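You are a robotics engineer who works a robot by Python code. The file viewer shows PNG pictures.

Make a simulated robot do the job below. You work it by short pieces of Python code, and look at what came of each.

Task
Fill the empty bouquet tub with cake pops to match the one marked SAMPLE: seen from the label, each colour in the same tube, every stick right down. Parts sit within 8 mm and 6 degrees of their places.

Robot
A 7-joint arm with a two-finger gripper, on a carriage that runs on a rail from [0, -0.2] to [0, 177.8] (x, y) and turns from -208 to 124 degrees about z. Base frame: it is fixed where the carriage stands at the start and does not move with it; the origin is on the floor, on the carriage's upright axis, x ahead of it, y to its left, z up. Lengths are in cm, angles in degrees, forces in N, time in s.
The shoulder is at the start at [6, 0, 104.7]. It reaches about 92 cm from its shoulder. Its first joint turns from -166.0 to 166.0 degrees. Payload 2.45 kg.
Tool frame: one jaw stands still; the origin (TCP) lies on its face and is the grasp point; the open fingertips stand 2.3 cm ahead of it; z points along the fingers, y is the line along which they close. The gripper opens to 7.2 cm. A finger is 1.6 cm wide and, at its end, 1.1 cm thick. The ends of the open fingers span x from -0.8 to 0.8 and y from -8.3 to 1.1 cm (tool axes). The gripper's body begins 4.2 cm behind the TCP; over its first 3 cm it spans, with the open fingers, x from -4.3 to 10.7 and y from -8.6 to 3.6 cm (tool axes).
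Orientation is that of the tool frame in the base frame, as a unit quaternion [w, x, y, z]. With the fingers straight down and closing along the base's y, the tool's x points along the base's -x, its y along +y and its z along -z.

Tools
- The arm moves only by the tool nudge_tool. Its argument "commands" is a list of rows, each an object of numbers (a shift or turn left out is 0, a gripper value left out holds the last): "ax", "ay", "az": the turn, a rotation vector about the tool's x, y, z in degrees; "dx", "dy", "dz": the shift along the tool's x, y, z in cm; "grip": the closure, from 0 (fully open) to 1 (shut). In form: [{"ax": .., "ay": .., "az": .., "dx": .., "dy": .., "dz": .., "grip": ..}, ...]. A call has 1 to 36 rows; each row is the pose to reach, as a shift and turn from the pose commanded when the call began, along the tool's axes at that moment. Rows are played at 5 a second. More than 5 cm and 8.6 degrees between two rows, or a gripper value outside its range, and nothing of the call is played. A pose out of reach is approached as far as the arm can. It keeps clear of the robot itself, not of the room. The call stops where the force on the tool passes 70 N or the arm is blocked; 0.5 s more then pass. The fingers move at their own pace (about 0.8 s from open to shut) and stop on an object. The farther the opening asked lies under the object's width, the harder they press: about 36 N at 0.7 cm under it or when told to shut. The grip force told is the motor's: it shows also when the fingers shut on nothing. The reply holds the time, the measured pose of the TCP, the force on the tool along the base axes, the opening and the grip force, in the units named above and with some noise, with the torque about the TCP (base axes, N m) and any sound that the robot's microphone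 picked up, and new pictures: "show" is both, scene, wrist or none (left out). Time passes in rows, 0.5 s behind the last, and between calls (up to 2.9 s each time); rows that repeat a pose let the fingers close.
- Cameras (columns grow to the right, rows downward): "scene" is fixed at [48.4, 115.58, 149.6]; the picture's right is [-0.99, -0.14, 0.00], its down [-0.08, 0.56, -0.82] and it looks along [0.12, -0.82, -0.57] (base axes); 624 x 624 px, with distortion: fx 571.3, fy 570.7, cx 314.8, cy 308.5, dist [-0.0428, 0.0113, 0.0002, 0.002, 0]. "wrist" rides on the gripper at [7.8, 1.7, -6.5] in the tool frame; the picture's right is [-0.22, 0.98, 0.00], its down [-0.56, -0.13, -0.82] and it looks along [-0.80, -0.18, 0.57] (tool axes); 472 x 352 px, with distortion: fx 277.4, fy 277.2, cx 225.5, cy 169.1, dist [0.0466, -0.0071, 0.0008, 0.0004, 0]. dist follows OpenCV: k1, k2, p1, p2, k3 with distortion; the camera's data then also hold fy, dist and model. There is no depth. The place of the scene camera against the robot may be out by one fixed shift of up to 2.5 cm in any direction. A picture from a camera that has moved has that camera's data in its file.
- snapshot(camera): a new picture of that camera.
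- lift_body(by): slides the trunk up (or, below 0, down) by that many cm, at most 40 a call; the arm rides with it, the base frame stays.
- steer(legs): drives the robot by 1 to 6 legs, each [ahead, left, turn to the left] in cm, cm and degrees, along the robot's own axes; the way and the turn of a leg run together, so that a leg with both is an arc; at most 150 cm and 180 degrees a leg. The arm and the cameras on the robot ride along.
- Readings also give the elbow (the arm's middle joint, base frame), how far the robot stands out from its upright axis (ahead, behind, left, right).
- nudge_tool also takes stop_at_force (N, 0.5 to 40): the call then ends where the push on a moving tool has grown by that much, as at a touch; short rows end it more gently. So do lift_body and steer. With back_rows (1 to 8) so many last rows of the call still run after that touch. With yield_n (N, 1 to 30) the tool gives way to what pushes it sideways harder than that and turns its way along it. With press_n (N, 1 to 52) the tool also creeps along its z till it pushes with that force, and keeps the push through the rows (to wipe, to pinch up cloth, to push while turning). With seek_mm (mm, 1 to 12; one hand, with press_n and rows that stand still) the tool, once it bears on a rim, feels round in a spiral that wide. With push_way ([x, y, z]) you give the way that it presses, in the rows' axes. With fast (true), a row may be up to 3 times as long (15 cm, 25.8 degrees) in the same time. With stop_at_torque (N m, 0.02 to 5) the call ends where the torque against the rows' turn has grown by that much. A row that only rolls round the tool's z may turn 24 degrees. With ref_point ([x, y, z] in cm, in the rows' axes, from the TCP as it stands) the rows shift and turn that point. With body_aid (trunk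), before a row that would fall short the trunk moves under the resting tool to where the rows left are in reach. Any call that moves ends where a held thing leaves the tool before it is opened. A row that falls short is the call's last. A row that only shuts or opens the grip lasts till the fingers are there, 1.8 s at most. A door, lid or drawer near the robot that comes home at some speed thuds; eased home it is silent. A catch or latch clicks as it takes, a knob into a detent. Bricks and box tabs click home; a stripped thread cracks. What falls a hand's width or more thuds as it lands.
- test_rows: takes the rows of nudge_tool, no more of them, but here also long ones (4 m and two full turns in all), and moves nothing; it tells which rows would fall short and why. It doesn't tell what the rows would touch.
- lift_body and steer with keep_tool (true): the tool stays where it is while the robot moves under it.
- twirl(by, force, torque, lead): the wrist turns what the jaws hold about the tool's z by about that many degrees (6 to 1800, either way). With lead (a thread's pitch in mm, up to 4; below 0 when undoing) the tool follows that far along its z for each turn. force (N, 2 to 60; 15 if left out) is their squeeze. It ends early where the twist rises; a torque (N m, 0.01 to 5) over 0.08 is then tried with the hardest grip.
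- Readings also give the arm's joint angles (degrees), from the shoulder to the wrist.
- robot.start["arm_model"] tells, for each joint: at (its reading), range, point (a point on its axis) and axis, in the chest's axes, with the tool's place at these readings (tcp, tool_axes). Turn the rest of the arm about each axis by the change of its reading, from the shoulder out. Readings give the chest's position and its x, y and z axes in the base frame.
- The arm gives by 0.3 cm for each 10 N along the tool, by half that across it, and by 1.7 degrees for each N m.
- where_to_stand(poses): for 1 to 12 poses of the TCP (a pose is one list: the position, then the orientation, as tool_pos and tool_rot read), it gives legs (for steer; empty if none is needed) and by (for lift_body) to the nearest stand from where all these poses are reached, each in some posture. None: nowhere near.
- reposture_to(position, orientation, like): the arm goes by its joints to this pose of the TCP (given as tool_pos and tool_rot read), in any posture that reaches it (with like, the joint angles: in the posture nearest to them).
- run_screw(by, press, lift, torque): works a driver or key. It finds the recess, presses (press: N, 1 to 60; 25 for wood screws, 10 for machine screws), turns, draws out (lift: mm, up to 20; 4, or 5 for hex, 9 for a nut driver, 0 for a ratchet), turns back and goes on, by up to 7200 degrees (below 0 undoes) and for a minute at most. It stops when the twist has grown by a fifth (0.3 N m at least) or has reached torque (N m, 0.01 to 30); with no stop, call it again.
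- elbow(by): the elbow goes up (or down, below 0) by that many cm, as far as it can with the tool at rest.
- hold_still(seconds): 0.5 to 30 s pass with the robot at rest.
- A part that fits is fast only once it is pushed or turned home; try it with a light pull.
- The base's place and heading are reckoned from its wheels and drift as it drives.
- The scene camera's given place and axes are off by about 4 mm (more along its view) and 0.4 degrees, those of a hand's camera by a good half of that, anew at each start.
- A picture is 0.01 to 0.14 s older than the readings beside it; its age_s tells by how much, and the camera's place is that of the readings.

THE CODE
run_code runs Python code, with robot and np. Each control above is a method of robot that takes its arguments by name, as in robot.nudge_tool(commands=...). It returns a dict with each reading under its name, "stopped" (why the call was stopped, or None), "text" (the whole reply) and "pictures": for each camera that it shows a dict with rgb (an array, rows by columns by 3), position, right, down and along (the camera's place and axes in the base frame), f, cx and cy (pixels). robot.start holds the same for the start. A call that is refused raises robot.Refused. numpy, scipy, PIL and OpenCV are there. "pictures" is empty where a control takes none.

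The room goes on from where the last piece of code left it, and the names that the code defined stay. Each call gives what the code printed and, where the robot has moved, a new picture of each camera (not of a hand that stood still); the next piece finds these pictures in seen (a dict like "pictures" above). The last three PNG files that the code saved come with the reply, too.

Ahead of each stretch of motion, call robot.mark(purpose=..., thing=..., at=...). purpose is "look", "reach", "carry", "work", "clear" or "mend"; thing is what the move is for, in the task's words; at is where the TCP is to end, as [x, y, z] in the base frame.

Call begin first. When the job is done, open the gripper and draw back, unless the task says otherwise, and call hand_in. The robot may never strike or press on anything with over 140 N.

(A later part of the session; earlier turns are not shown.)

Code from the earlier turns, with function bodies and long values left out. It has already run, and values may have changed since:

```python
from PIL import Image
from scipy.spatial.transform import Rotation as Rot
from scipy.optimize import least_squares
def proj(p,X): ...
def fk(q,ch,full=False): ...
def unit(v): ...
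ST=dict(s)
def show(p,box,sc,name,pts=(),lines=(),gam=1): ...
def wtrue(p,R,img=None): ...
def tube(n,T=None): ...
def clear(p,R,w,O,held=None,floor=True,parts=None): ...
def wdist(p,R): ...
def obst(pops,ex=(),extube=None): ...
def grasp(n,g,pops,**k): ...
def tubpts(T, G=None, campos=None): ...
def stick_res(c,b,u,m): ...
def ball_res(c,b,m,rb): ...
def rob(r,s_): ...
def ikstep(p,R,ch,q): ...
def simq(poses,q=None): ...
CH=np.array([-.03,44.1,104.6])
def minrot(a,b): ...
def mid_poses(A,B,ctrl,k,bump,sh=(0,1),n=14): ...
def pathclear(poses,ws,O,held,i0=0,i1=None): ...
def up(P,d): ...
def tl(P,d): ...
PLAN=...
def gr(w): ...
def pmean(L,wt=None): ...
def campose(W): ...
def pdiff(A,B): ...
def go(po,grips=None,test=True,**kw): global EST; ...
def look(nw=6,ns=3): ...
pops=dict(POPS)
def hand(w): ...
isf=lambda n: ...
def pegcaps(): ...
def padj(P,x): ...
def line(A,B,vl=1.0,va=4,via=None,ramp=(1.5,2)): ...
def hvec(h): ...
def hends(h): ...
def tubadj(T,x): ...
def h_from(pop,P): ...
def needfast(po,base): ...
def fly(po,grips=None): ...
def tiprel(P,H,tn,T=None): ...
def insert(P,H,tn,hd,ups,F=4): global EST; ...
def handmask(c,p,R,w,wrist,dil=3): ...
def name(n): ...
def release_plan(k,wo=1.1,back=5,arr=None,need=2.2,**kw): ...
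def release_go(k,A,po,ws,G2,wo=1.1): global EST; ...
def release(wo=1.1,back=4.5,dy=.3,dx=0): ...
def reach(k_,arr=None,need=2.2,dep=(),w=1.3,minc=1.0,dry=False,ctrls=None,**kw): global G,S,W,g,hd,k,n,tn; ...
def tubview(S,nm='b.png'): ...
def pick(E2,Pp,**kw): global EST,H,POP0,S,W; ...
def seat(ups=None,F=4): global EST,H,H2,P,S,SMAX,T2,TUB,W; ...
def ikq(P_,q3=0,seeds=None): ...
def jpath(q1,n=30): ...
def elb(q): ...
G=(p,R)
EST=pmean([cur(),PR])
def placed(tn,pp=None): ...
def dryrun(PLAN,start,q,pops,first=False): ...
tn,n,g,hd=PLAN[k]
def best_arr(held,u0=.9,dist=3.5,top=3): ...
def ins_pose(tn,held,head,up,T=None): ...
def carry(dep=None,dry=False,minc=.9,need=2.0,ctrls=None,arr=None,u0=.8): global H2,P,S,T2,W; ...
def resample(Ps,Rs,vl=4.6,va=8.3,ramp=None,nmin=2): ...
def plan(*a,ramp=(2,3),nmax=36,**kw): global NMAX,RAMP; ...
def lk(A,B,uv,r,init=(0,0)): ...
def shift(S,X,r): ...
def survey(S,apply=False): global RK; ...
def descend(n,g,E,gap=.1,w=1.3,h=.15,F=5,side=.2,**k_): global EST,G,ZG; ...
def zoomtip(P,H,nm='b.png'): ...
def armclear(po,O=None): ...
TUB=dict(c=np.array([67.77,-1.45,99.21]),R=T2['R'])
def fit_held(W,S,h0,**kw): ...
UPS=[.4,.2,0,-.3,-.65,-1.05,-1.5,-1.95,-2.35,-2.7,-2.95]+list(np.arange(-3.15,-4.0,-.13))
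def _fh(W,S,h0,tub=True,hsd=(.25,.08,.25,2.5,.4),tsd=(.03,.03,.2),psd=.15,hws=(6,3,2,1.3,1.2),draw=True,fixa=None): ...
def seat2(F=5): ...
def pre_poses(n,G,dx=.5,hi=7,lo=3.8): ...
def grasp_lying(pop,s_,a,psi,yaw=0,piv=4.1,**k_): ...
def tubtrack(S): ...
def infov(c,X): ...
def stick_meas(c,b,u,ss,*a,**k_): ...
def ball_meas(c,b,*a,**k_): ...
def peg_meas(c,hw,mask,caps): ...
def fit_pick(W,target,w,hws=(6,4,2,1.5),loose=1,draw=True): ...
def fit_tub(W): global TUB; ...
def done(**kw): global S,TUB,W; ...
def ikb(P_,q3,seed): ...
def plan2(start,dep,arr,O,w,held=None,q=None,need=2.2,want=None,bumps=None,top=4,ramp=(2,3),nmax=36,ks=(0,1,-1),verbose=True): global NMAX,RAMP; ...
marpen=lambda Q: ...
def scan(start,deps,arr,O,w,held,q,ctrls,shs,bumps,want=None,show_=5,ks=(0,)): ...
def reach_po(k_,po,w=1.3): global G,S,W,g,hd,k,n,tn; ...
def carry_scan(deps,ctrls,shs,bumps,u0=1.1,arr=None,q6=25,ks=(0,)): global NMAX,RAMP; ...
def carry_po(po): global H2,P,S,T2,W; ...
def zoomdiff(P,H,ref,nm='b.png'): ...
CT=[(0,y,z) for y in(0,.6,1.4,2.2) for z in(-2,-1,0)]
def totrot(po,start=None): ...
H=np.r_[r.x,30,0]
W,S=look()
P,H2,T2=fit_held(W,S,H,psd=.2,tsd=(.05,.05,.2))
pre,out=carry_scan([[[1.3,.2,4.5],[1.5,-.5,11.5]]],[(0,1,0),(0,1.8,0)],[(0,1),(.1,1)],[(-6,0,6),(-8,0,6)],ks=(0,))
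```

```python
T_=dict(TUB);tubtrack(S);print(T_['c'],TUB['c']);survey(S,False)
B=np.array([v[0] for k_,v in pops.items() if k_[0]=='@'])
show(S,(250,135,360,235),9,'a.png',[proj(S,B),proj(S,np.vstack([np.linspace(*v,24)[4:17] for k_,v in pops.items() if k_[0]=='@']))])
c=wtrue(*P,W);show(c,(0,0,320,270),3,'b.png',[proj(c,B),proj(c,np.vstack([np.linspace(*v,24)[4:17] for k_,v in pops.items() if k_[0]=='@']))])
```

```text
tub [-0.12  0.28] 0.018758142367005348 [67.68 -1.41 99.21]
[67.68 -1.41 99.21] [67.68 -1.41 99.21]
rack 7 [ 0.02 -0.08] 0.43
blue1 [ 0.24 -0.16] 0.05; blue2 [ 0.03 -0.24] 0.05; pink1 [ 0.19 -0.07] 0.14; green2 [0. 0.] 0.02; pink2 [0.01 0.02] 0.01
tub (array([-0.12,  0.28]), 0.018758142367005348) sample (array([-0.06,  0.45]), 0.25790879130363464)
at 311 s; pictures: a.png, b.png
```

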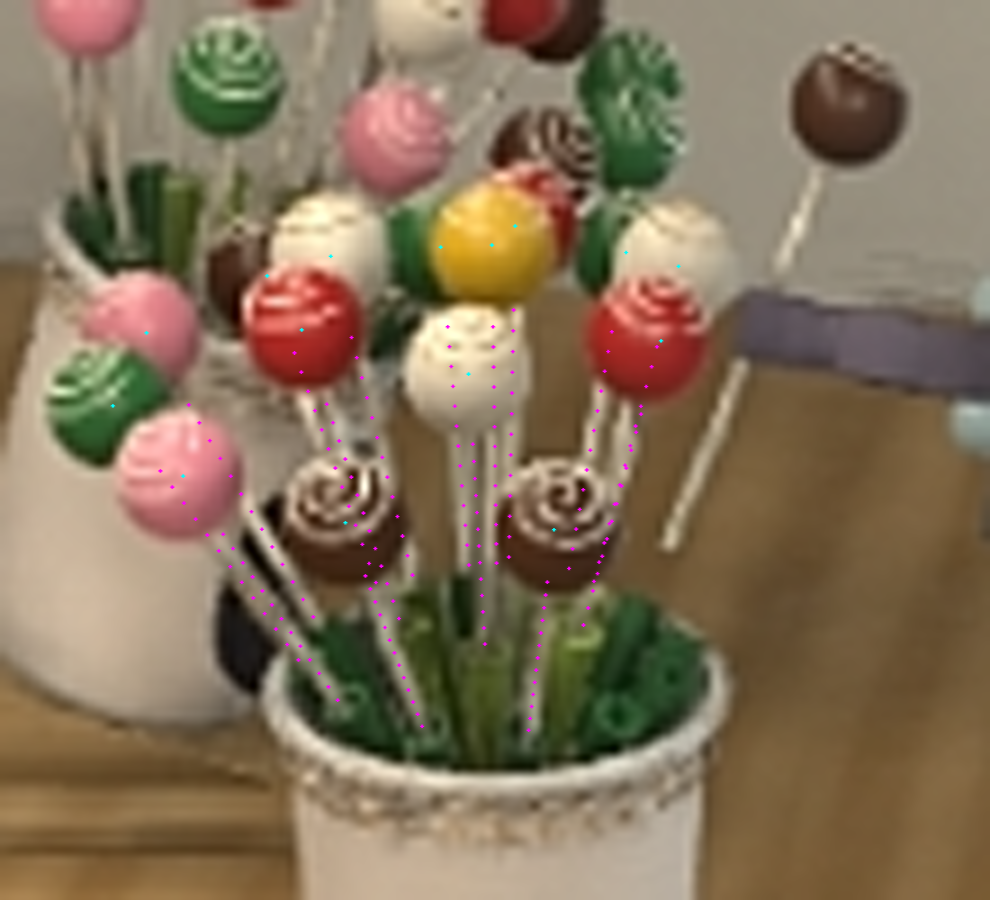

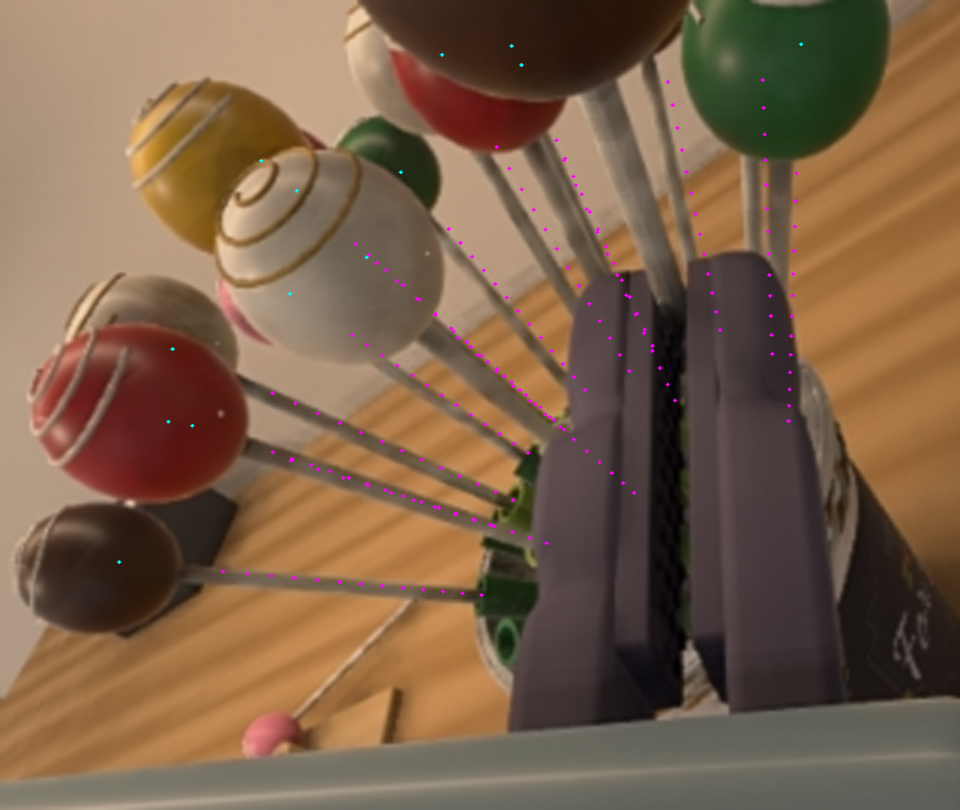

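```python
def rings(names,T=None,r=.55):
    X=[]
    for t_ in names:
        m,ax=tube(t_,T);e1=unit(np.cross(ax,[0,1,.01]));e2=np.cross(ax,e1);X+=[m+r*(np.cos(a)*e1+np.sin(a)*e2) for a in np.linspace(0,2*np.pi,14)[:-1]]
    return np.array(X)
b,t=[P[0]+P[1]@v for v in hends(H2)]
a=show(S,(305,188,337,222),20,None,[proj(S,np.linspace(b,t+unit(t-b)*1.35,30)),proj(S,rings(['o230','o200','o170','o140','i155']))]);Image.fromarray(np.hstack([a,show(S,(305,188,337,222),20,None)])).save('a.png')
a=show(c,(140,130,300,240),6,'b.png',[proj(c,rings(['o110','o140','o170','i155','i95','o80','i215']))])
```

```text
at 311 s; pictures: a.png, b.png
```

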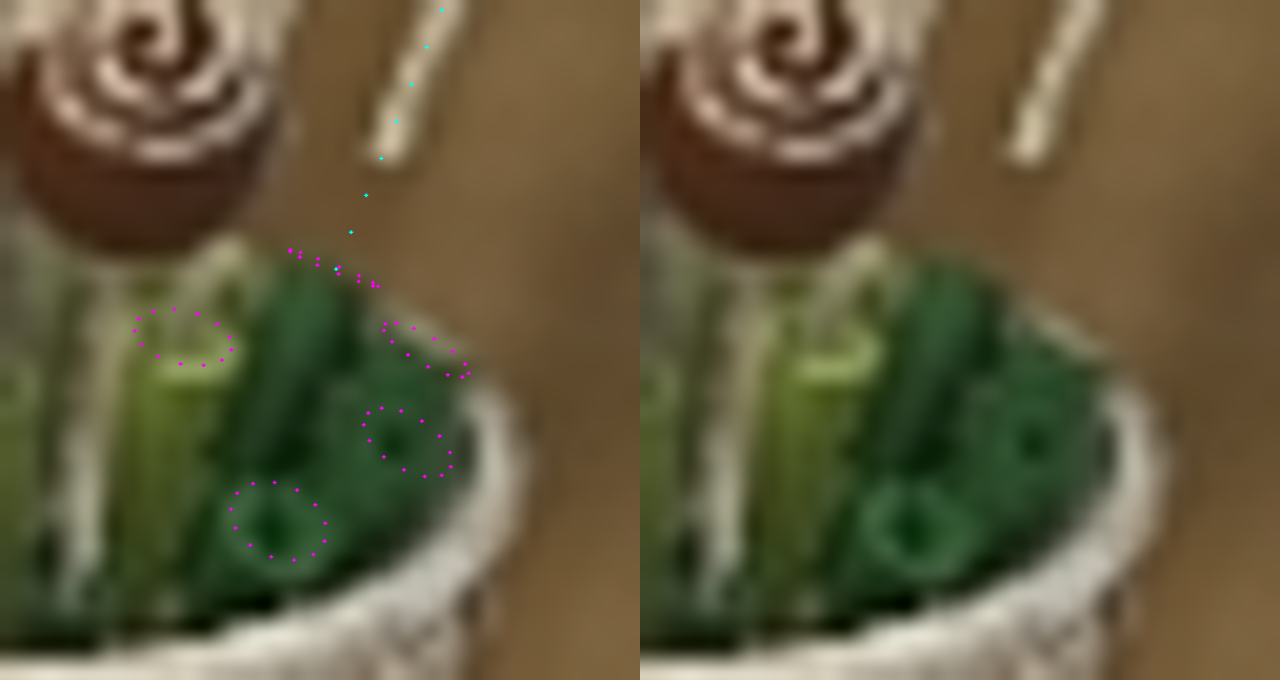

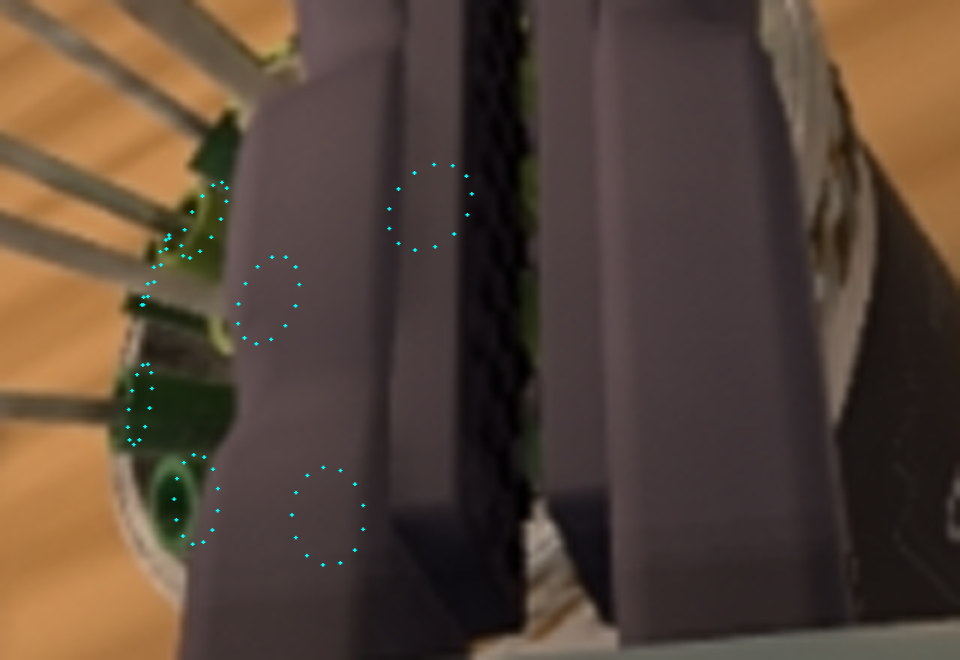

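```python
W['est']=tl(P,[0,.2,0])
Pn,Hn,Tn=fit_held(W,S,H2,psd=.2,tsd=(.05,.05,.2),hws=(2,1.5,1.2,1.2));print(tiprel(Pn,Hn,tn,Tn))
c=wtrue(*Pn,W);X,E_,Tn_,pol,own=tubpts(Tn,None,c['position'])
a=show(c,(140,130,300,240),6,'b.png',[proj(c,rings(['o110','o140','o170','i155','i95','o80','i215'],Tn)),proj(c,X[own<0])])
```

```text
dpose [ 0.08 -0.08 -0.03 -0.11  0.02  0.02] held [ 5.49 -0.2   0.73 12.58 -0.43] dtub [-0.   -0.   -0.02] {'wb': (38, 0.25), 'ws': (11, 0.09), 'wt': (73, 0.26), 'sb': (38, 0.16), 'ss': (34, 0.07)}
up 1.35 side(tool) [0.   0.31 0.01] angle 0.5
at 311 s; pictures: a.png, b.png
```

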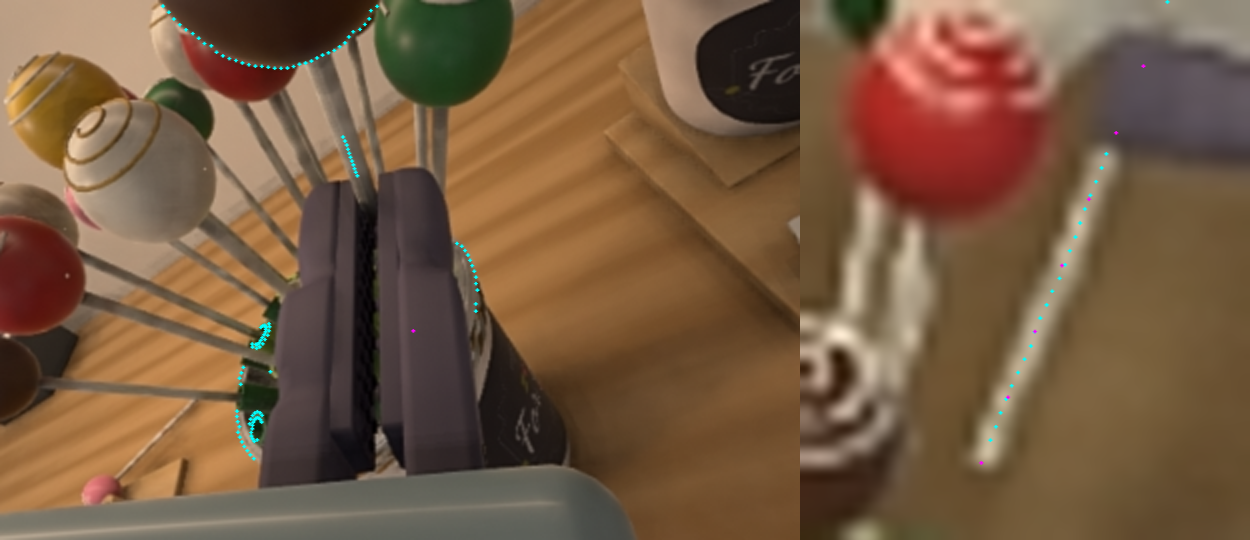

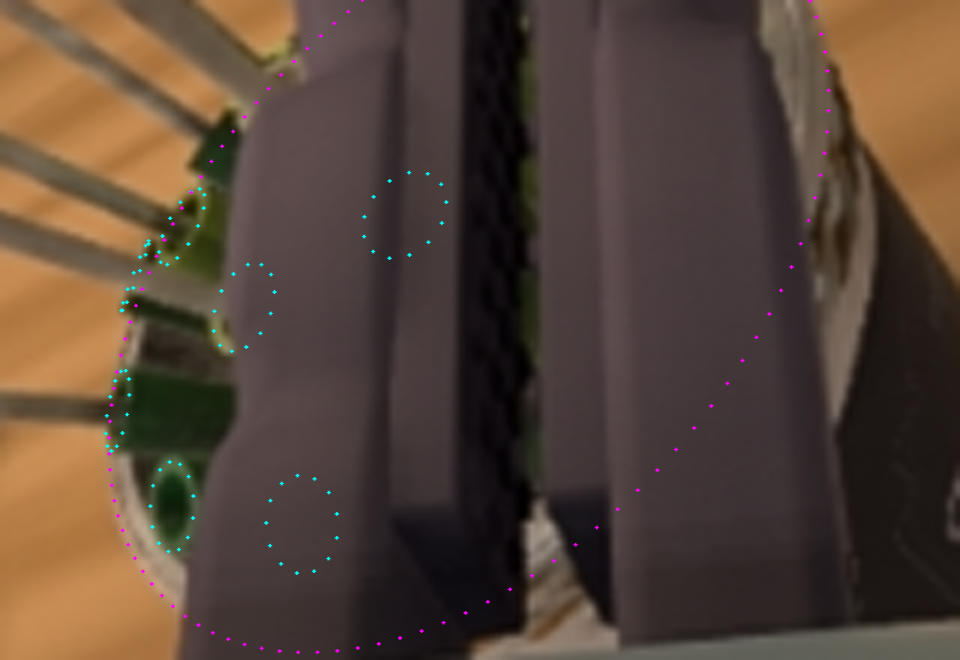

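```python
P,H2,T2=tl(Pn,[0,-.07,0]),Hn,Tn
H=H2;TUB=T2
r=insert(P,H,tn,hd,[1.0,.75,.55]+UPS,5)
W,S=look();print(tiprel(EST,H,tn));W['est']=tl(EST,[0,.2,0]);SMAX=8.0
P,H2,T2=fit_held(W,S,H,hsd=(.1,.05,.1,1,.3),tsd=(.05,.05,.2),psd=.2,hws=(3,2,1.5,1.2));SMAX=99;print(tiprel(P,H2,tn,T2))
```

```text
up 1.35 side(tool) [0.   0.24 0.01] angle 0.5
clear (1.07, 'm0-tubeo230')
t 315.6 p [61.71, -5.57, 99.25] F [-0.9, 0.1, 1.6] w 0.42 33.3 q [50.0, 62.0, -3.6, 78.6, 106.4, 83.3, 30.8] ch [0.03, 44.16, 104.64] stop stopped in row 19: the force on the tool changed by as much as was asked; the commanded pose now lies on the row's line, as far along as the tool got
["joints allow a turn about the tool's z of: [140.0, -250.0]", "stopped in row 19: the force on the tool changed by as much as was asked; the commanded pose now lies on the row's line, as far along as the tool got"]
  read-cmd [-0.09  0.26  0.52 -0.16 -0.24  0.14] cam-cmd [-0.02  0.05  0.48 -0.14 -0.09  0.1 ]
up -3.52 side(tool) [ 0.02 -0.33  0.08] angle 0.4
dpose [-0.06 -0.01  0.05 -0.    0.1  -0.01] held [ 5.52 -0.16  0.68 12.8  -0.41] dtub [-0.   -0.    0.01] {'wb': (37, 0.14), 'ws': (12, 0.35), 'wt': (170, 0.18), 'sb': (28, 0.13), 'ss': (18, 0.08)}
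up -3.41 side(tool) [ 0.01 -0.1   0.02] angle 0.4
at 316 s; pictures: scene, wrist, a.png
```

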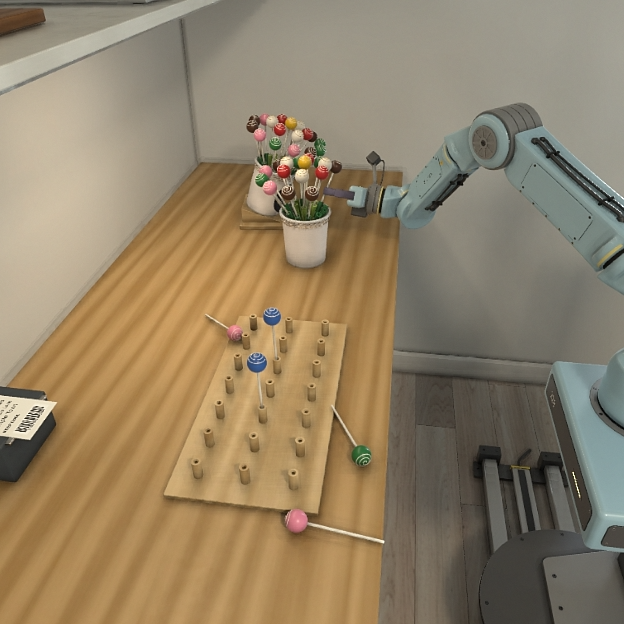

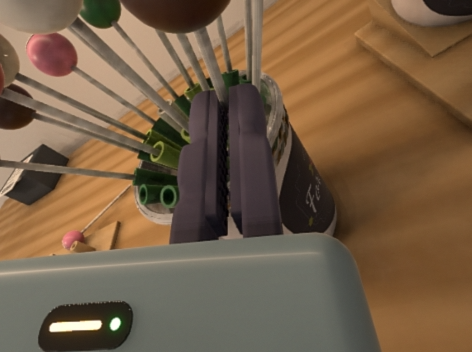

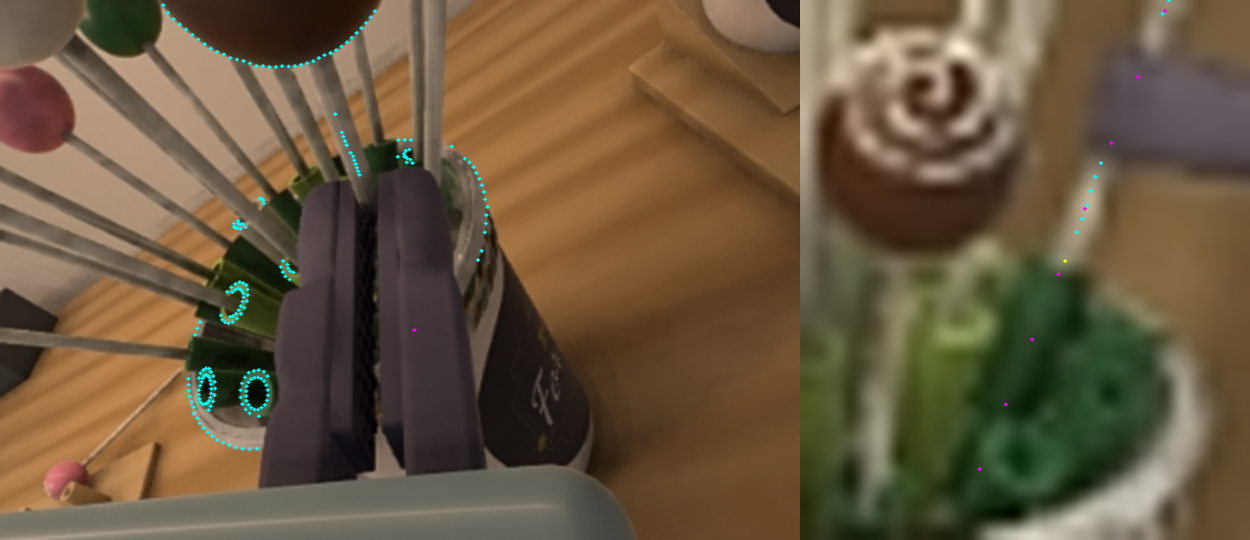

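```python
TUB['c']=TUB['c']+[0,.2,0];EST=up(P,[0,.2,0]);done(dx=.5); print(ST['wrist_force'])
```

```text
release clear (0.94, 'm0-@i215_s')
t 317.3 p [56.97, -5.67, 99.3] F [0.2, 0.9, 0.6] w 1.08 0.0 q [53.4, 59.2, -3.6, 86.2, 101.9, 89.5, 25.8] ch [0.04, 44.16, 104.64] stop None
["joints allow a turn about the tool's z of: [150.0, -200.0]"]
  read-cmd [-0.16  0.11  0.15  0.27 -0.18 -0.04] cam-cmd [-0.08  0.13  0.07  0.01 -0.01 -0.01]
rack 7 [ 0.02 -0.08] 0.42
blue1 [ 0.24 -0.16] 0.05; blue2 [ 0.03 -0.23] 0.05; pink1 [ 0.2  -0.09] 0.14; green2 [ 0.01 -0.  ] 0.02; pink2 [0.01 0.02] 0.01
tub (array([-0.11,  0.27]), 0.016543392091989517) sample (array([-0.05,  0.44]), 0.2576814889907837)
tub [-0.11  0.27] 0.016543392091989517 [67.69 -1.21 99.21]
fit_tub [-0.04  0.04 -0.11 -0.08  0.07  0.02  0.   -0.    0.08] 178 0.16 [67.69 -1.21 99.21] -2.16
[0.2, 0.9, 0.6]
at 317 s; pictures: scene, wrist
```

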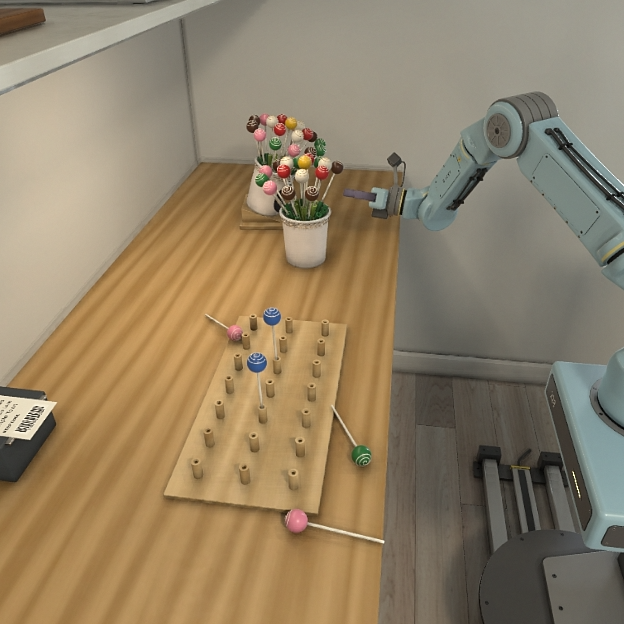

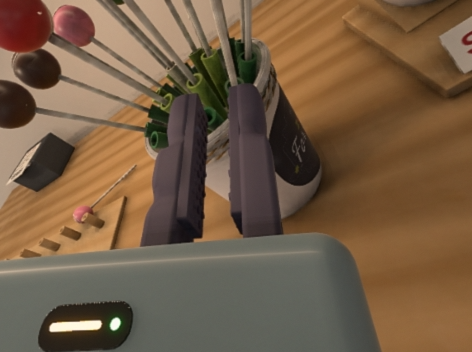

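```python
for gg in [(3.4,20,0),(3.4,25,0),(3.4,15,0)]:
    p_,R_,zg_=grasp('pink2',gg,pops,h=0);G2=(p_,R_);held=hends(h_from(pops['pink2'],G2))
    print(gg,'zg %.2f'%zg_,p_,clear(*G2,1.3,obst(pops,['pink2']),floor=False),'ins',[clear(*ins_pose('o200',held,h_,-3.4),1.1,obst(pops)) for h_ in(-3,10)],round(wdist(p_,R_),1))
p_,R_,zg_=grasp('pink2',PLAN[16][2],pops);G2=(p_,R_)
arr=pre_poses('pink2',G2,dx=.3)
out=scan(EST,[[up(EST,[-3,2,1.5])]],arr,obst(pops),1.3,None,None,CT,[(0,1)],[(-3,0,6),(-6,0,8)],want=lambda Q:max(0,18-Q[:,5].min())*.3,ks=(0,-1,1),show_=10)
for o in out[:10]: Q,e=simq(o[8]);print(totrot(o[8]),Q[:,5].min().round(),armclear(o[8]),pathclear(o[8][2:],[1.3]*len(o[8][2:]),obst(pops),None,0,-3))
```

```text
(3.4, 20, 0) zg 1.40 [54.36 70.3  86.3 ] (2.98, 'cam-peg16') ins [(2.0, 'f0-@o230_s'), (2.0, 'f0-@o230_s')] 58.5
(3.4, 25, 0) zg 1.42 [54.48 70.29 86.28] (2.01, 'cam-peg16') ins [(2.05, 'f0-@o230_s'), (2.02, 'f0-@o230_s')] 59.9
(3.4, 15, 0) zg 1.40 [54.24 70.31 86.32] (3.98, 'cam-peg16') ins [(1.96, 'f0-@o230_s'), (2.0, 'f0-@o230_s')] 57.1
38.2 [1, (0, 0, -2), (0, 1), (-3, 0, 6), 12, 11, array([ -13.,   52.,   21.,   84.,  -30.,   68., -159.])] 36 (3.94, 'f0-@o230', 0)
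38.3 [1, (0, 1.4, -1), (0, 1), (-3, 0, 6), 13, 9, array([ -13.,   52.,   21.,   84.,  -30.,   68., -159.])] 36 (3.93, 'f0-@o230', 0)
38.3 [1, (0, 0.6, -1), (0, 1), (-6, 0, 8), 13, 10, array([ -13.,   52.,   22.,   84.,  -31.,   68., -158.])] 36 (3.94, 'f0-@o230', 0)
38.4 [1, (0, 2.2, -1), (0, 1), (-3, 0, 6), 14, 8, array([ -12.,   52.,   23.,   84.,  -32.,   68., -158.])] 36 (3.38, 'cam-blue2', 30)
38.5 [1, (0, 0, -2), (0, 1), (-6, 0, 8), 14, 11, array([ -12.,   52.,   23.,   84.,  -32.,   68., -158.])] 36 (3.94, 'f0-@o230', 0)
38.5 [1, (0, 1.4, -1), (0, 1), (-6, 0, 8), 14, 9, array([ -12.,   52.,   23.,   84.,  -32.,   68., -157.])] 36 (3.93, 'f0-@o230', 0)
38.5 [1, (0, 0.6, -2), (0, 1), (-3, 0, 6), 14, 10, array([ -12.,   53.,   24.,   84.,  -32.,   68., -157.])] 36 (3.93, 'f0-@o230', 0)
38.6 [1, (0, 2.2, -1), (0, 1), (-6, 0, 8), 14, 8, array([ -11.,   53.,   24.,   84.,  -33.,   68., -157.])] 36 (3.94, 'f0-@o230', 0)
38.6 [1, (0, 2.2, 0), (0, 1), (-6, 0, 8), 12, 8, array([ -14.,   52.,   20.,   84.,  -29.,   68., -159.])] 36 (3.93, 'f0-@o230', 0)
38.7 [1, (0, 1.4, -2), (0, 1), (-3, 0, 6), 15, 10, array([ -11.,   53.,   26.,   84.,  -34.,   68., -156.])] 36 (3.94, 'f0-@o230', 0)
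(401, np.float64(12.2), 82, np.float64(3.2)) 24.0 (14.9, 'blue2') (5.15, 'm0-pink2', 30)
(372, np.float64(11.3), 82, np.float64(3.2)) 39.0 (14.4, 'blue2') (4.1, 'cam-blue2', 28)
(386, np.float64(11.8), 84, np.float64(3.3)) 31.0 (14.9, 'blue2') (5.52, 'm0-pink2', 30)
(362, np.float64(11.0), 82, np.float64(3.2)) 42.0 (13.6, 'blue2') (3.38, 'cam-blue2', 28)
(401, np.float64(12.2), 84, np.float64(3.3)) 24.0 (14.9, 'blue2') (5.48, 'm0-pink2', 30)
(372, np.float64(11.4), 84, np.float64(3.3)) 40.0 (14.9, 'blue2') (5.04, 'cam-blue2', 28)
(391, np.float64(11.9), 82, np.float64(3.1)) 33.0 (14.9, 'blue2') (4.87, 'cam-blue2', 28)
(362, np.float64(11.1), 84, np.float64(3.3)) 42.0 (14.5, 'blue2') (4.48, 'cam-blue2', 28)
(351, np.float64(10.7), 84, np.float64(3.3)) 41.0 (14.2, 'blue2') (4.05, 'cam-blue2', 28)
(380, np.float64(11.6), 82, np.float64(3.1)) 41.0 (14.5, 'blue2') (4.32, 'cam-blue2', 28)
at 317 s; pictures: none, as the robot has not moved
```

```python
def ikq3(p,R,q,q3):
    r=least_squares(lambda x:np.r_[(fk(x,CH,True)[0]-p),20*Rot.from_matrix(R@fk(x,CH,True)[1].T).as_rotvec(),(x[2]-q3)*.3],q);return r.x
q0=np.array([-22,52,0,84,-10,65,190.])
for a_ in (5,20,30):
  for psi in (-20,0,20):
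    for yaw in (0,10):
        p_,R_,zg_=grasp_lying(pops['pink2'],3.4,a_,psi,yaw=yaw,h=0)
        print(a_,psi,yaw,'zg %.2f'%zg_,ikq3(p_,R_,q0,0).round(),ikq3(p_,R_,q0,-20).round()[[0,4,5,6]],clear(p_,R_,1.3,obst(pops,['pink2']),floor=False))
```

```text
5 -20 0 zg 1.67 [-23.  46.   0. 105.  37.  28. 158.] [-37.  54.  41. 140.] (3.73, 'body-peg06')
5 -20 10 zg 1.67 [-22.  47.   0. 102.  32.  34. 150.] [-36.  49.  46. 133.] (3.52, 'body-peg06')
5 0 0 zg 1.40 [-29.  48.   0.  98. -12.  38. 205.] [-42.  14.  41. 183.] (5.09, 'f2-peg06')
5 0 10 zg 1.40 [-29.  48.   0.  97. -11.  38. 195.] [-42.  15.  41. 172.] (5.1, 'f2-peg06')
5 20 0 zg 1.78 [-35.  53.   0.  87. -37.  63. 219.] [-47. -17.  60. 204.] (5.45, 'f1-peg06')
5 20 10 zg 1.78 [-35.  52.   0.  90. -39.  58. 213.] [-48. -18.  55. 199.] (5.47, 'f1-peg06')
20 -20 0 zg 1.80 [-20.  51.   0.  94.  19.  53. 161.] [-33.  34.  63. 145.] (1.54, 'cam-peg16')
20 -20 10 zg 1.80 [-21.  52.  -0.  90.  13.  58. 154.] [-33.  28.  68. 139.] (2.13, 'cam-peg16')
20 0 0 zg 1.40 [-26.  53.   0.  87.  -8.  61. 189.] [-38.  10.  65. 173.] (2.98, 'cam-peg16')
20 0 10 zg 1.40 [-27.  53.   0.  86. -11.  63. 181.] [-39.   7.  66. 165.] (3.88, 'cam-peg16')
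20 20 0 zg 1.91 [-31.  57.  -0.  77. -31.  81. 202.] [-42. -14.  81. 189.] (5.06, 'cam-peg16')
20 20 10 zg 1.91 [-33.  57.  -0.  78. -34.  79. 196.] [-44. -16.  78. 183.] (5.41, 'f1-peg06')
30 -20 0 zg 1.91 [-20.  55.   0.  86.  11.  69. 158.] [-32.  24.  79. 144.] (-0.11, 'cam-peg16')
30 -20 10 zg 1.91 [-21.  57.  -0.  81.   5.  75. 151.] [-32.  18.  84. 138.] (2.12, 'cam-peg16')
30 0 0 zg 1.46 [-25.  57.  -0.  79.  -9.  77. 180.] [-36.   6.  82. 167.] (1.06, 'cam-peg16')
30 0 10 zg 1.46 [-26.  58.   0.  77. -14.  79. 173.] [-37.   1.  84. 159.] (2.88, 'cam-peg16')
30 20 0 zg 2.03 [-29.  62.   0.  69. -30.  95. 192.] [-39. -15.  97. 180.] (3.11, 'cam-peg16')
30 20 10 zg 2.03 [-31.  61.   0.  69. -34.  95. 186.] [-41. -18.  95. 174.] (4.59, 'cam-peg16')
at 317 s; pictures: none, as the robot has not moved
```

```python
PLAN[16]=('o200','pink2',(3.3,17,-22),-3)
p_,R_,zg_=grasp('pink2',PLAN[16][2],pops,h=0);G2=(p_,R_);print(zg_,R_,clear(*G2,1.3,obst(pops,['pink2']),floor=False),clear(*G2,1.3,obst(pops,['pink2']),parts=lambda s:s[0] not in 'fm' or s=='motor'))
arr=pre_poses('pink2',G2,dx=.3)
out=scan(EST,[[up(EST,[-3,2,1.5])]],arr,obst(pops),1.3,None,None,CT,[(0,1)],[(-3,0,8),(-6,0,10)],want=lambda Q:max(0,18-Q[:,5].min())*.3,ks=(0,),show_=8)
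for o in out[:8]: Q,e=simq(o[8]);print(totrot(o[8]),Q[:,5].min().round(),Q[:,6].max().round(),armclear(o[8]),pathclear(o[8][2:],[1.3]*len(o[8][2:]),obst(pops),None,0,-3))
```

```text
1.7871164621491709 [[ 0.99 -0.03 -0.15]
 [ 0.03 -0.93  0.37]
 [-0.15 -0.37 -0.92]] (1.94, 'cam-peg16') (1.94, 'cam-peg16')
20.9 [1, (0, 0.6, 0), (0, 1), (-6, 0, 10), 19, 11, array([-23.,  47.,  -7.,  96.,  26.,  56., 153.])] 20 (3.84, 'cam-blue2', 16)
21.1 [1, (0, 0.6, 0), (0, 1), (-3, 0, 8), 21, 11, array([-25.,  47., -10.,  96.,  28.,  57., 151.])] 20 (3.1, 'cam-blue2', 15)
21.5 [1, (0, 0, 0), (0, 1), (-6, 0, 10), 15, 17, array([-20.,  47.,  -3.,  96.,  23.,  54., 156.])] 20 (3.92, 'f0-peg06', 17)
21.5 [1, (0, 0, -1), (0, 1), (-3, 0, 8), 20, 17, array([-24.,  47.,  -8.,  96.,  27.,  56., 152.])] 20 (3.6, 'cam-blue2', 15)
21.8 [1, (0, 0, -1), (0, 1), (-6, 0, 10), 17, 16, array([-21.,  47.,  -4.,  96.,  24.,  54., 155.])] 21 (3.88, 'f0-peg06', 18)
21.8 [1, (0, 0.6, -1), (0, 1), (-6, 0, 10), 19, 11, array([-23.,  47.,  -7.,  96.,  26.,  55., 153.])] 21 (3.9, 'f0-peg06', 18)
21.9 [1, (0, 0, 0), (0, 1), (-3, 0, 8), 18, 18, array([-22.,  47.,  -6.,  96.,  25.,  55., 154.])] 20 (3.56, 'cam-blue2', 15)
22.1 [1, (0, 0.6, -1), (0, 1), (-3, 0, 8), 21, 11, array([-25.,  47., -10.,  96.,  28.,  57., 150.])] 21 (3.18, 'cam-blue2', 16)
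(110, np.float64(7.7), 83, np.float64(4.6)) 46.0 153.0 (8.9, 'blue2') (3.84, 'cam-blue2', 14)
(110, np.float64(7.7), 80, np.float64(4.5)) 47.0 151.0 (8.9, 'blue2') (3.1, 'cam-blue2', 13)
(105, np.float64(7.3), 83, np.float64(4.6)) 31.0 156.0 (8.9, 'blue2') (4.09, 'cam-blue2', 14)
(107, np.float64(8.3), 80, np.float64(4.6)) 34.0 152.0 (8.9, 'blue2') (3.6, 'cam-blue2', 13)
(107, np.float64(8.0), 83, np.float64(4.4)) 35.0 155.0 (8.9, 'blue2') (4.2, 'cam-blue2', 14)
(106, np.float64(8.1), 83, np.float64(4.5)) 47.0 153.0 (8.9, 'blue2') (3.91, 'cam-blue2', 14)
(105, np.float64(7.1), 80, np.float64(4.5)) 31.0 154.0 (8.9, 'blue2') (3.56, 'cam-blue2', 13)
(106, np.float64(7.9), 80, np.float64(4.4)) 48.0 151.0 (8.9, 'blue2') (3.18, 'cam-blue2', 14)
at 317 s; pictures: none, as the robot has not moved
```

```python
reach_po(16,out[0][8]); E2,Pp=fit_pick(W,n,1.3)
```

```text
t 321.8 p [55.63, 68.34, 90.5] F [-0.6, 0.3, 0.3] w 1.27 0.0 q [-23.7, 46.6, -8.2, 95.0, 26.2, 57.1, 152.3] ch [0.04, 44.15, 104.68] stop None
["joints allow a turn about the tool's z of: [90.0, -360.0]"]
  read-cmd [ 0.31  0.05  0.67  0.23  0.12 -0.24] cam-cmd [ 0.25 -0.08  0.4   0.32  0.23 -0.2 ]
dpose [ 0.02  0.06 -0.1   0.    0.01 -0.02] pegs 3 0.56
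pink2 [-0.02 -0.04  0.01 -0.02 -0.16 -0.02] n 36 10 med 0.14 0.15
at 322 s; pictures: scene, wrist, a.png
```

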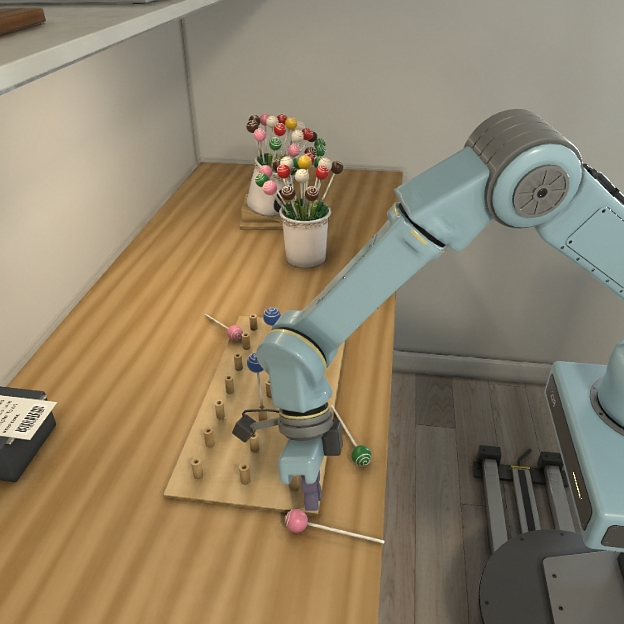

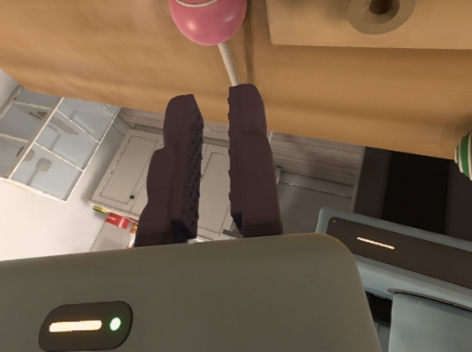

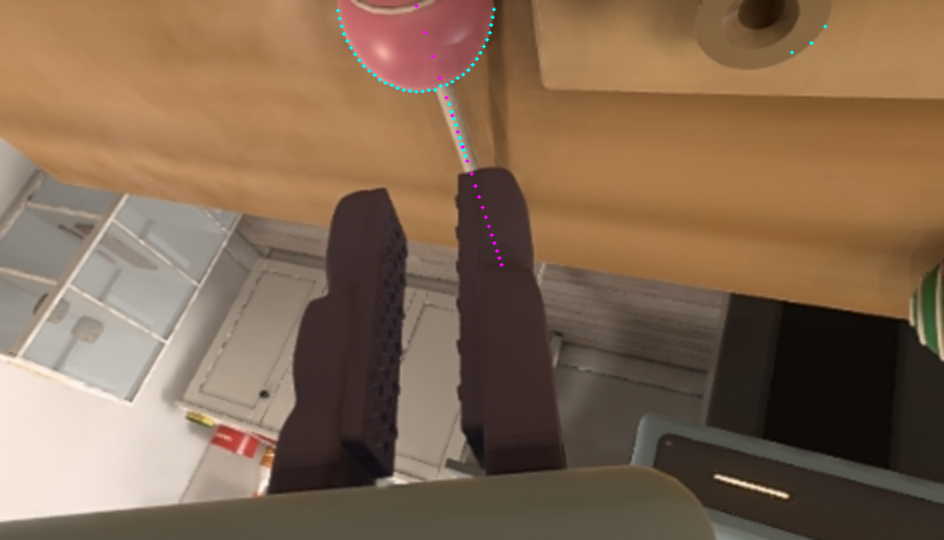

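```python
pick(E2,Pp,gap=.05,h=0.0); print(n in pops, ST['gripper_width'], ST['wrist_force'])
```

```text
zg 1.68 d [ 0.47  0.05 -4.13] others (1.95, 'cam-peg16') own (0.04, 'f0-pink2_s')
t 324.5 p [54.49, 69.77, 86.71] F [0.2, -0.1, 1.5] w 0.39 33.0 q [-24.6, 50.0, -6.9, 96.2, 30.1, 52.2, 151.0] ch [0.03, 44.16, 104.68] stop stopped in row 8: the force on the tool changed by as much as was asked; the commanded pose now lies on the row's line, as far along as the tool got
["joints allow a turn about the tool's z of: [90.0, -360.0]", "stopped in row 8: the force on the tool changed by as much as was asked; the commanded pose now lies on the row's line, as far along as the tool got"]
  read-cmd [ 0.07 -0.12  0.32  0.2   0.31  0.12] cam-cmd [ 0.11 -0.16  0.13  0.38  0.43  0.24]
h0 [ 3.16 -0.16  0.72 17.    0.  ]
CHECK
True 0.39 [0.2, -0.1, 1.5]
at 325 s; pictures: scene, wrist
```

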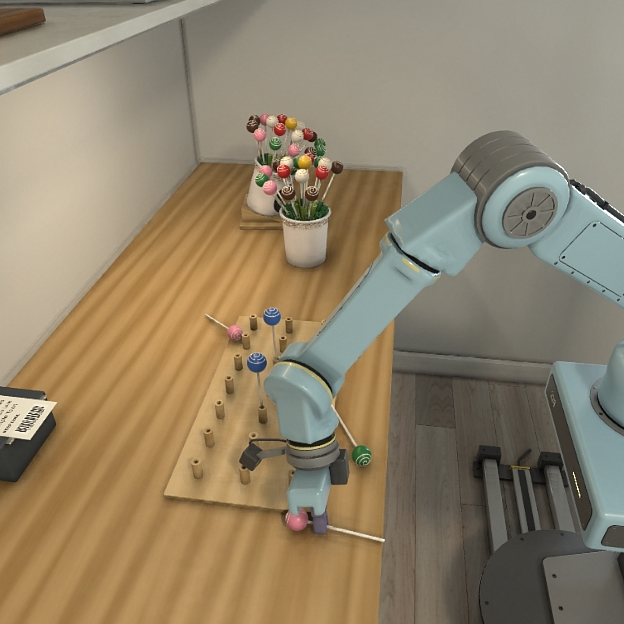

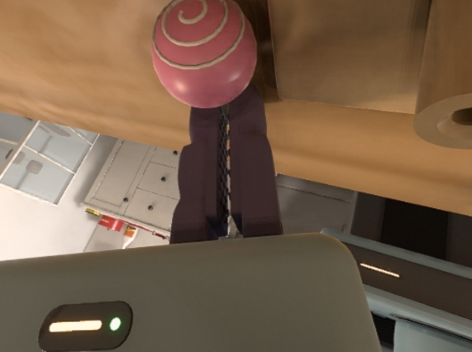

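```python
h0=h_from(pops[n],G);POP0=pops.pop(n);P,H,_=fit_held(W,None,h0,tub=False,hsd=(.25,.15,.25,.7,.3))
pre,out=carry_scan([[[-1,0,4]],[[-2,-1,6]]],[(0,0,0),(0,.6,0),(0,.6,-1),(0,1.4,0)],[(0,1)],[(-6,0,8),(-8,0,10)],ks=(0,))
for o in out: po=pre+o[8];Q,e=simq(po);print(totrot(po),Q[:,5].min().round(),armclear(po),pathclear(po[3:],[.42]*len(po[3:]),obst(pops),hends(H),0,-4))
```

```text
dpose [ 0.  0.  0. -0.  0. -0.] held [ 3.18 -0.13  0.66 17.    0.  ] dtub [0. 0. 0.] {'wb': (71, 0.19), 'ws': (0, None)}
arr [-0.66  0.1   0.74] [(2.17, 'held-tub'), (3.2, 'held-tub'), (3.81, 'held-@i215'), (4.23, 'held-@i215')] end (2.01, 'f0-@o230')
21.5 [1, (0, 0.6, 0), (0, 1), (-6, 0, 8), 18, 12, array([ 52.,  53.,  -4.,  90., 103.,  93.,  13.])] 21 (3.49, 'held-tubeo200', 18)
21.8 [1, (0, 0.6, 0), (0, 1), (-6, 0, 8), 18, 12, array([ 50.,  54.,  -7.,  90., 104.,  95.,  14.])] 21 (3.53, 'held-tubeo200', 18)
22.0 [1, (0, 0.6, 0), (0, 1), (-8, 0, 10), 16, 11, array([ 49.,  54.,  -9.,  90., 104.,  96.,  14.])] 21 (3.58, 'held-tubeo200', 18)
22.3 [1, (0, 1.4, 0), (0, 1), (-6, 0, 8), 19, 12, array([ 53.,  53.,  -2.,  90., 103.,  91.,  13.])] 22 (3.53, 'held-tubeo200', 19)
22.3 [1, (0, 1.4, 0), (0, 1), (-6, 0, 8), 19, 12, array([ 56.,  53.,   2.,  90., 102.,  89.,  12.])] 22 (3.48, 'held-tubeo200', 19)
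22.4 [1, (0, 1.4, 0), (0, 1), (-8, 0, 10), 19, 12, array([ 53.,  53.,  -2.,  90., 103.,  92.,  13.])] 22 (3.54, 'held-tubeo200', 19)
(118, np.float64(7.8), 88, np.float64(4.4)) 45.0 (8.3, 'blue2') (6.26, 'held-peg06', 0)
(118, np.float64(8.0), 89, np.float64(4.5)) 47.0 (8.3, 'blue2') (7.2, 'held-peg06', 0)
(118, np.float64(7.8), 90, np.float64(4.6)) 46.0 (8.3, 'blue2') (6.57, 'held-peg06', 0)
(131, np.float64(8.1), 89, np.float64(4.5)) 52.0 (8.3, 'blue2') (6.72, 'held-@i155', 16)
(131, np.float64(8.0), 88, np.float64(4.4)) 50.0 (8.3, 'blue2') (6.22, 'cam-blue2', 1)
(131, np.float64(8.1), 90, np.float64(4.5)) 51.0 (8.3, 'blue2') (6.55, 'held-peg06', 0)
at 325 s; pictures: a.png
```

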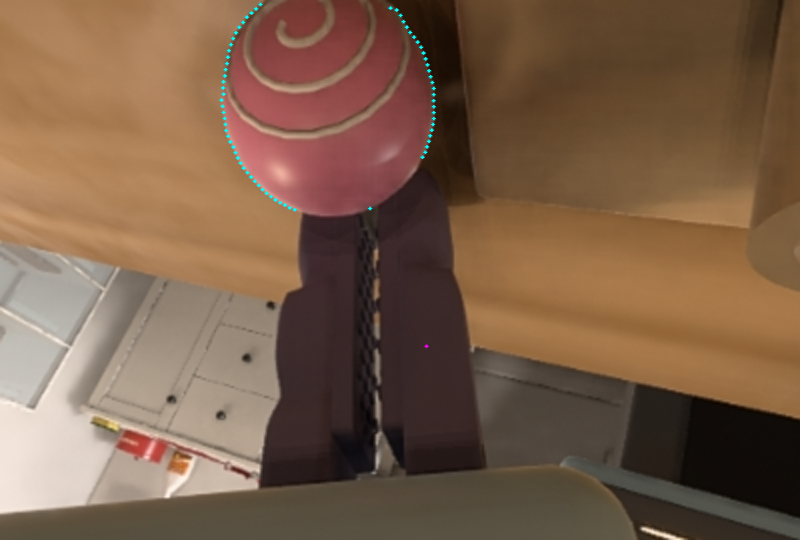

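```python
carry_po(pre+out[0][8]); zoomtip(P,H2)
```

```text
t 329.7 p [57.13, -3.97, 105.07] F [0.2, 0.4, -0.5] w 0.39 33.2 q [51.1, 53.6, -5.5, 90.1, 103.5, 94.1, 13.1] ch [0.05, 44.15, 104.67] stop None
["joints allow a turn about the tool's z of: [160.0, -190.0]"]
  read-cmd [-0.    0.11 -0.05 -0.05 -0.12 -0.05] cam-cmd [-0.11 -0.04 -0.1  -0.2  -0.13 -0.06]
dpose [-0.02 -0.01 -0.18 -0.03 -0.    0.01] held [ 3.16 -0.14  0.72 16.42  0.  ] dtub [-0.    0.   -0.02] {'wb': (70, 0.26), 'ws': (0, None), 'wt': (66, 0.17), 'sb': (40, 0.21), 'ss': (31, 0.04)}
up 0.89 side(tool) [-0.06  0.04 -0.2 ] angle 0.5
at 330 s; pictures: scene, wrist, a.png, b.png
```

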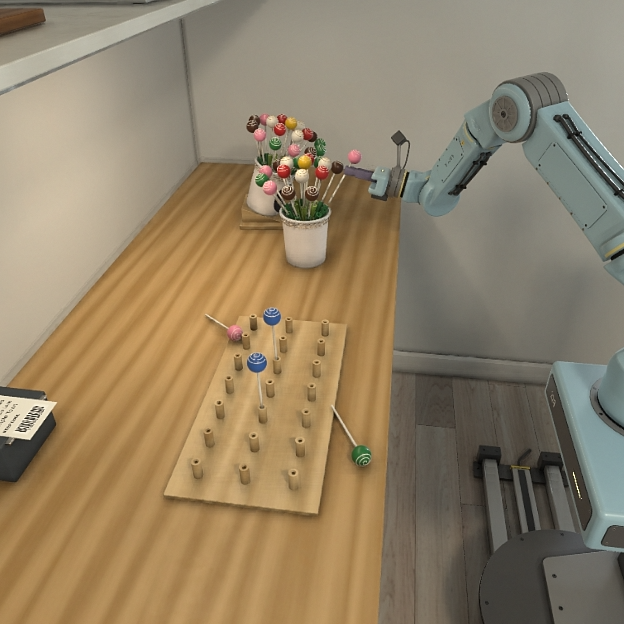

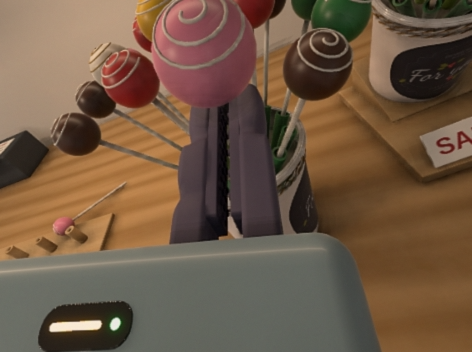

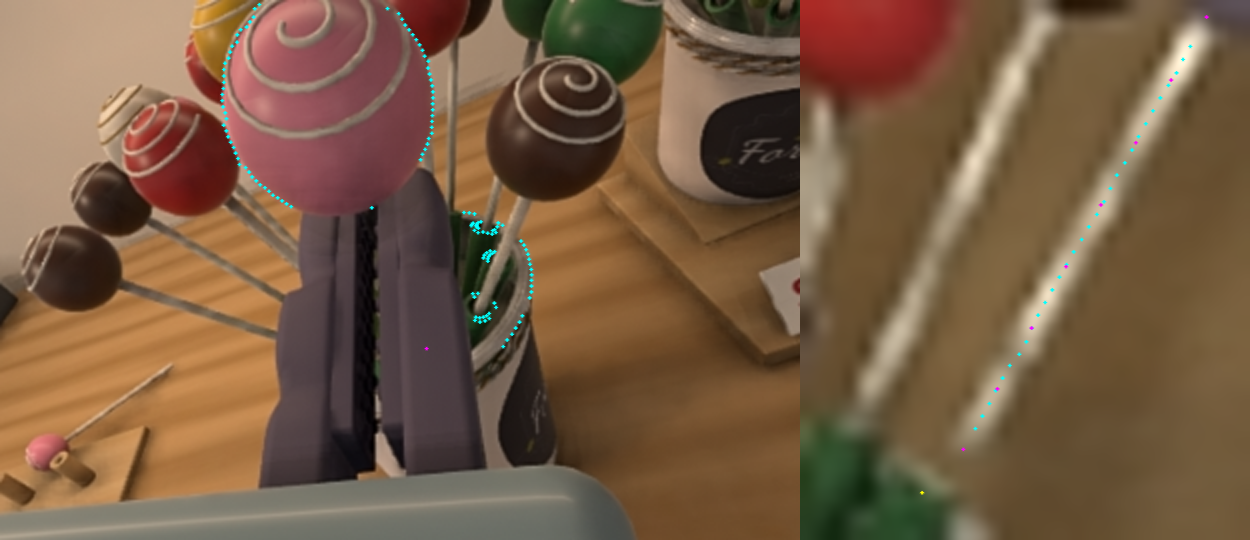

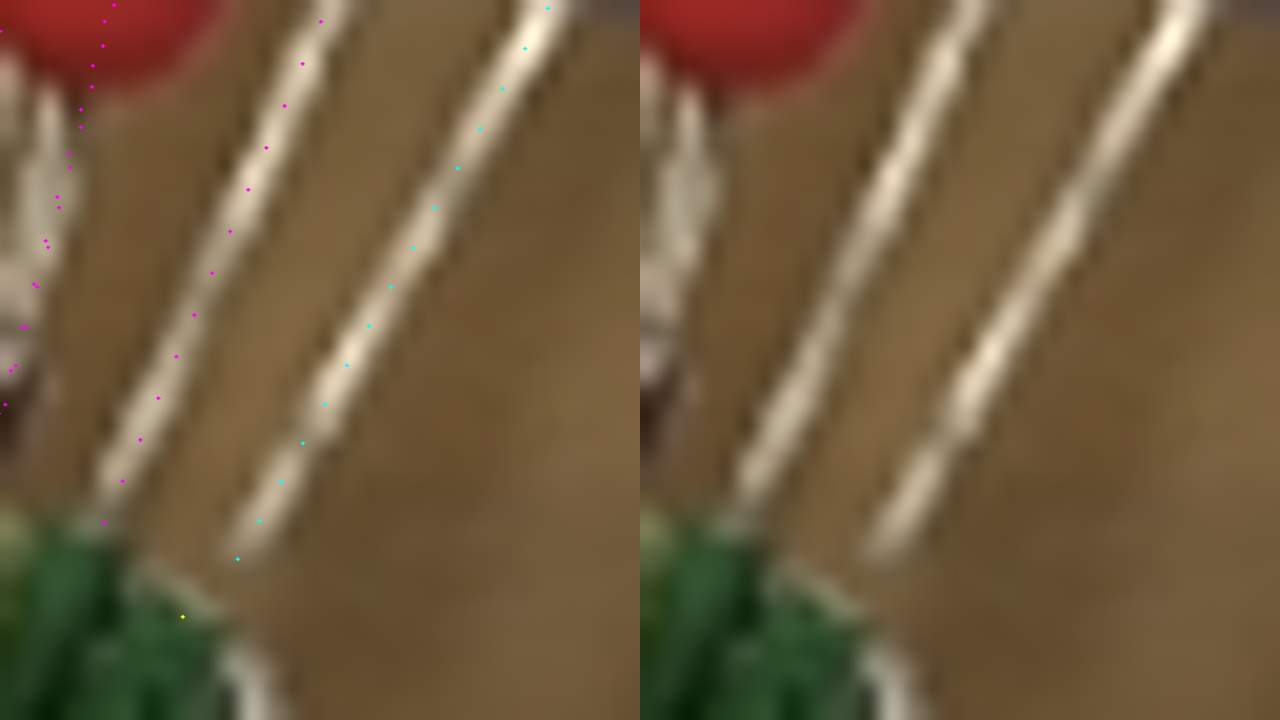

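```python
H2[3]-=.15; seat(ups=[.75,.55]+UPS,F=5)
```

```text
up 0.89 side(tool) [-0.07  0.04 -0.23] angle 0.6
clear (1.73, 'f0-@o230')
t 334.2 p [59.15, -3.4, 101.36] F [0.2, 0.0, 1.9] w 0.39 33.4 q [49.9, 58.4, -4.2, 87.3, 105.5, 94.6, 10.2] ch [0.03, 44.16, 104.66] stop stopped in row 20: the force on the tool changed by as much as was asked; the commanded pose now lies on the row's line, as far along as the tool got
["joints allow a turn about the tool's z of: [160.0, -190.0]", "stopped in row 20: the force on the tool changed by as much as was asked; the commanded pose now lies on the row's line, as far along as the tool got"]
  read-cmd [-0.28 -0.06  0.63  0.06 -0.03 -0.04] cam-cmd [-0.36 -0.26  0.58 -0.13  0.07  0.16]
up -3.23 side(tool) [0.   0.06 0.  ] angle 0.0
dpose [-0.03  0.02 -0.05 -0.06  0.12  0.09] held [ 3.1  -0.15  0.77 16.77 -0.  ] dtub [ 0.   -0.   -0.05] {'wb': (73, 0.19), 'ws': (0, None), 'wt': (121, 0.2), 'sb': (37, 0.16), 'ss': (15, 0.15)}
up -3.34 side(tool) [0.02 0.04 0.07] angle 0.3
at 334 s; pictures: scene, wrist, a.png
```

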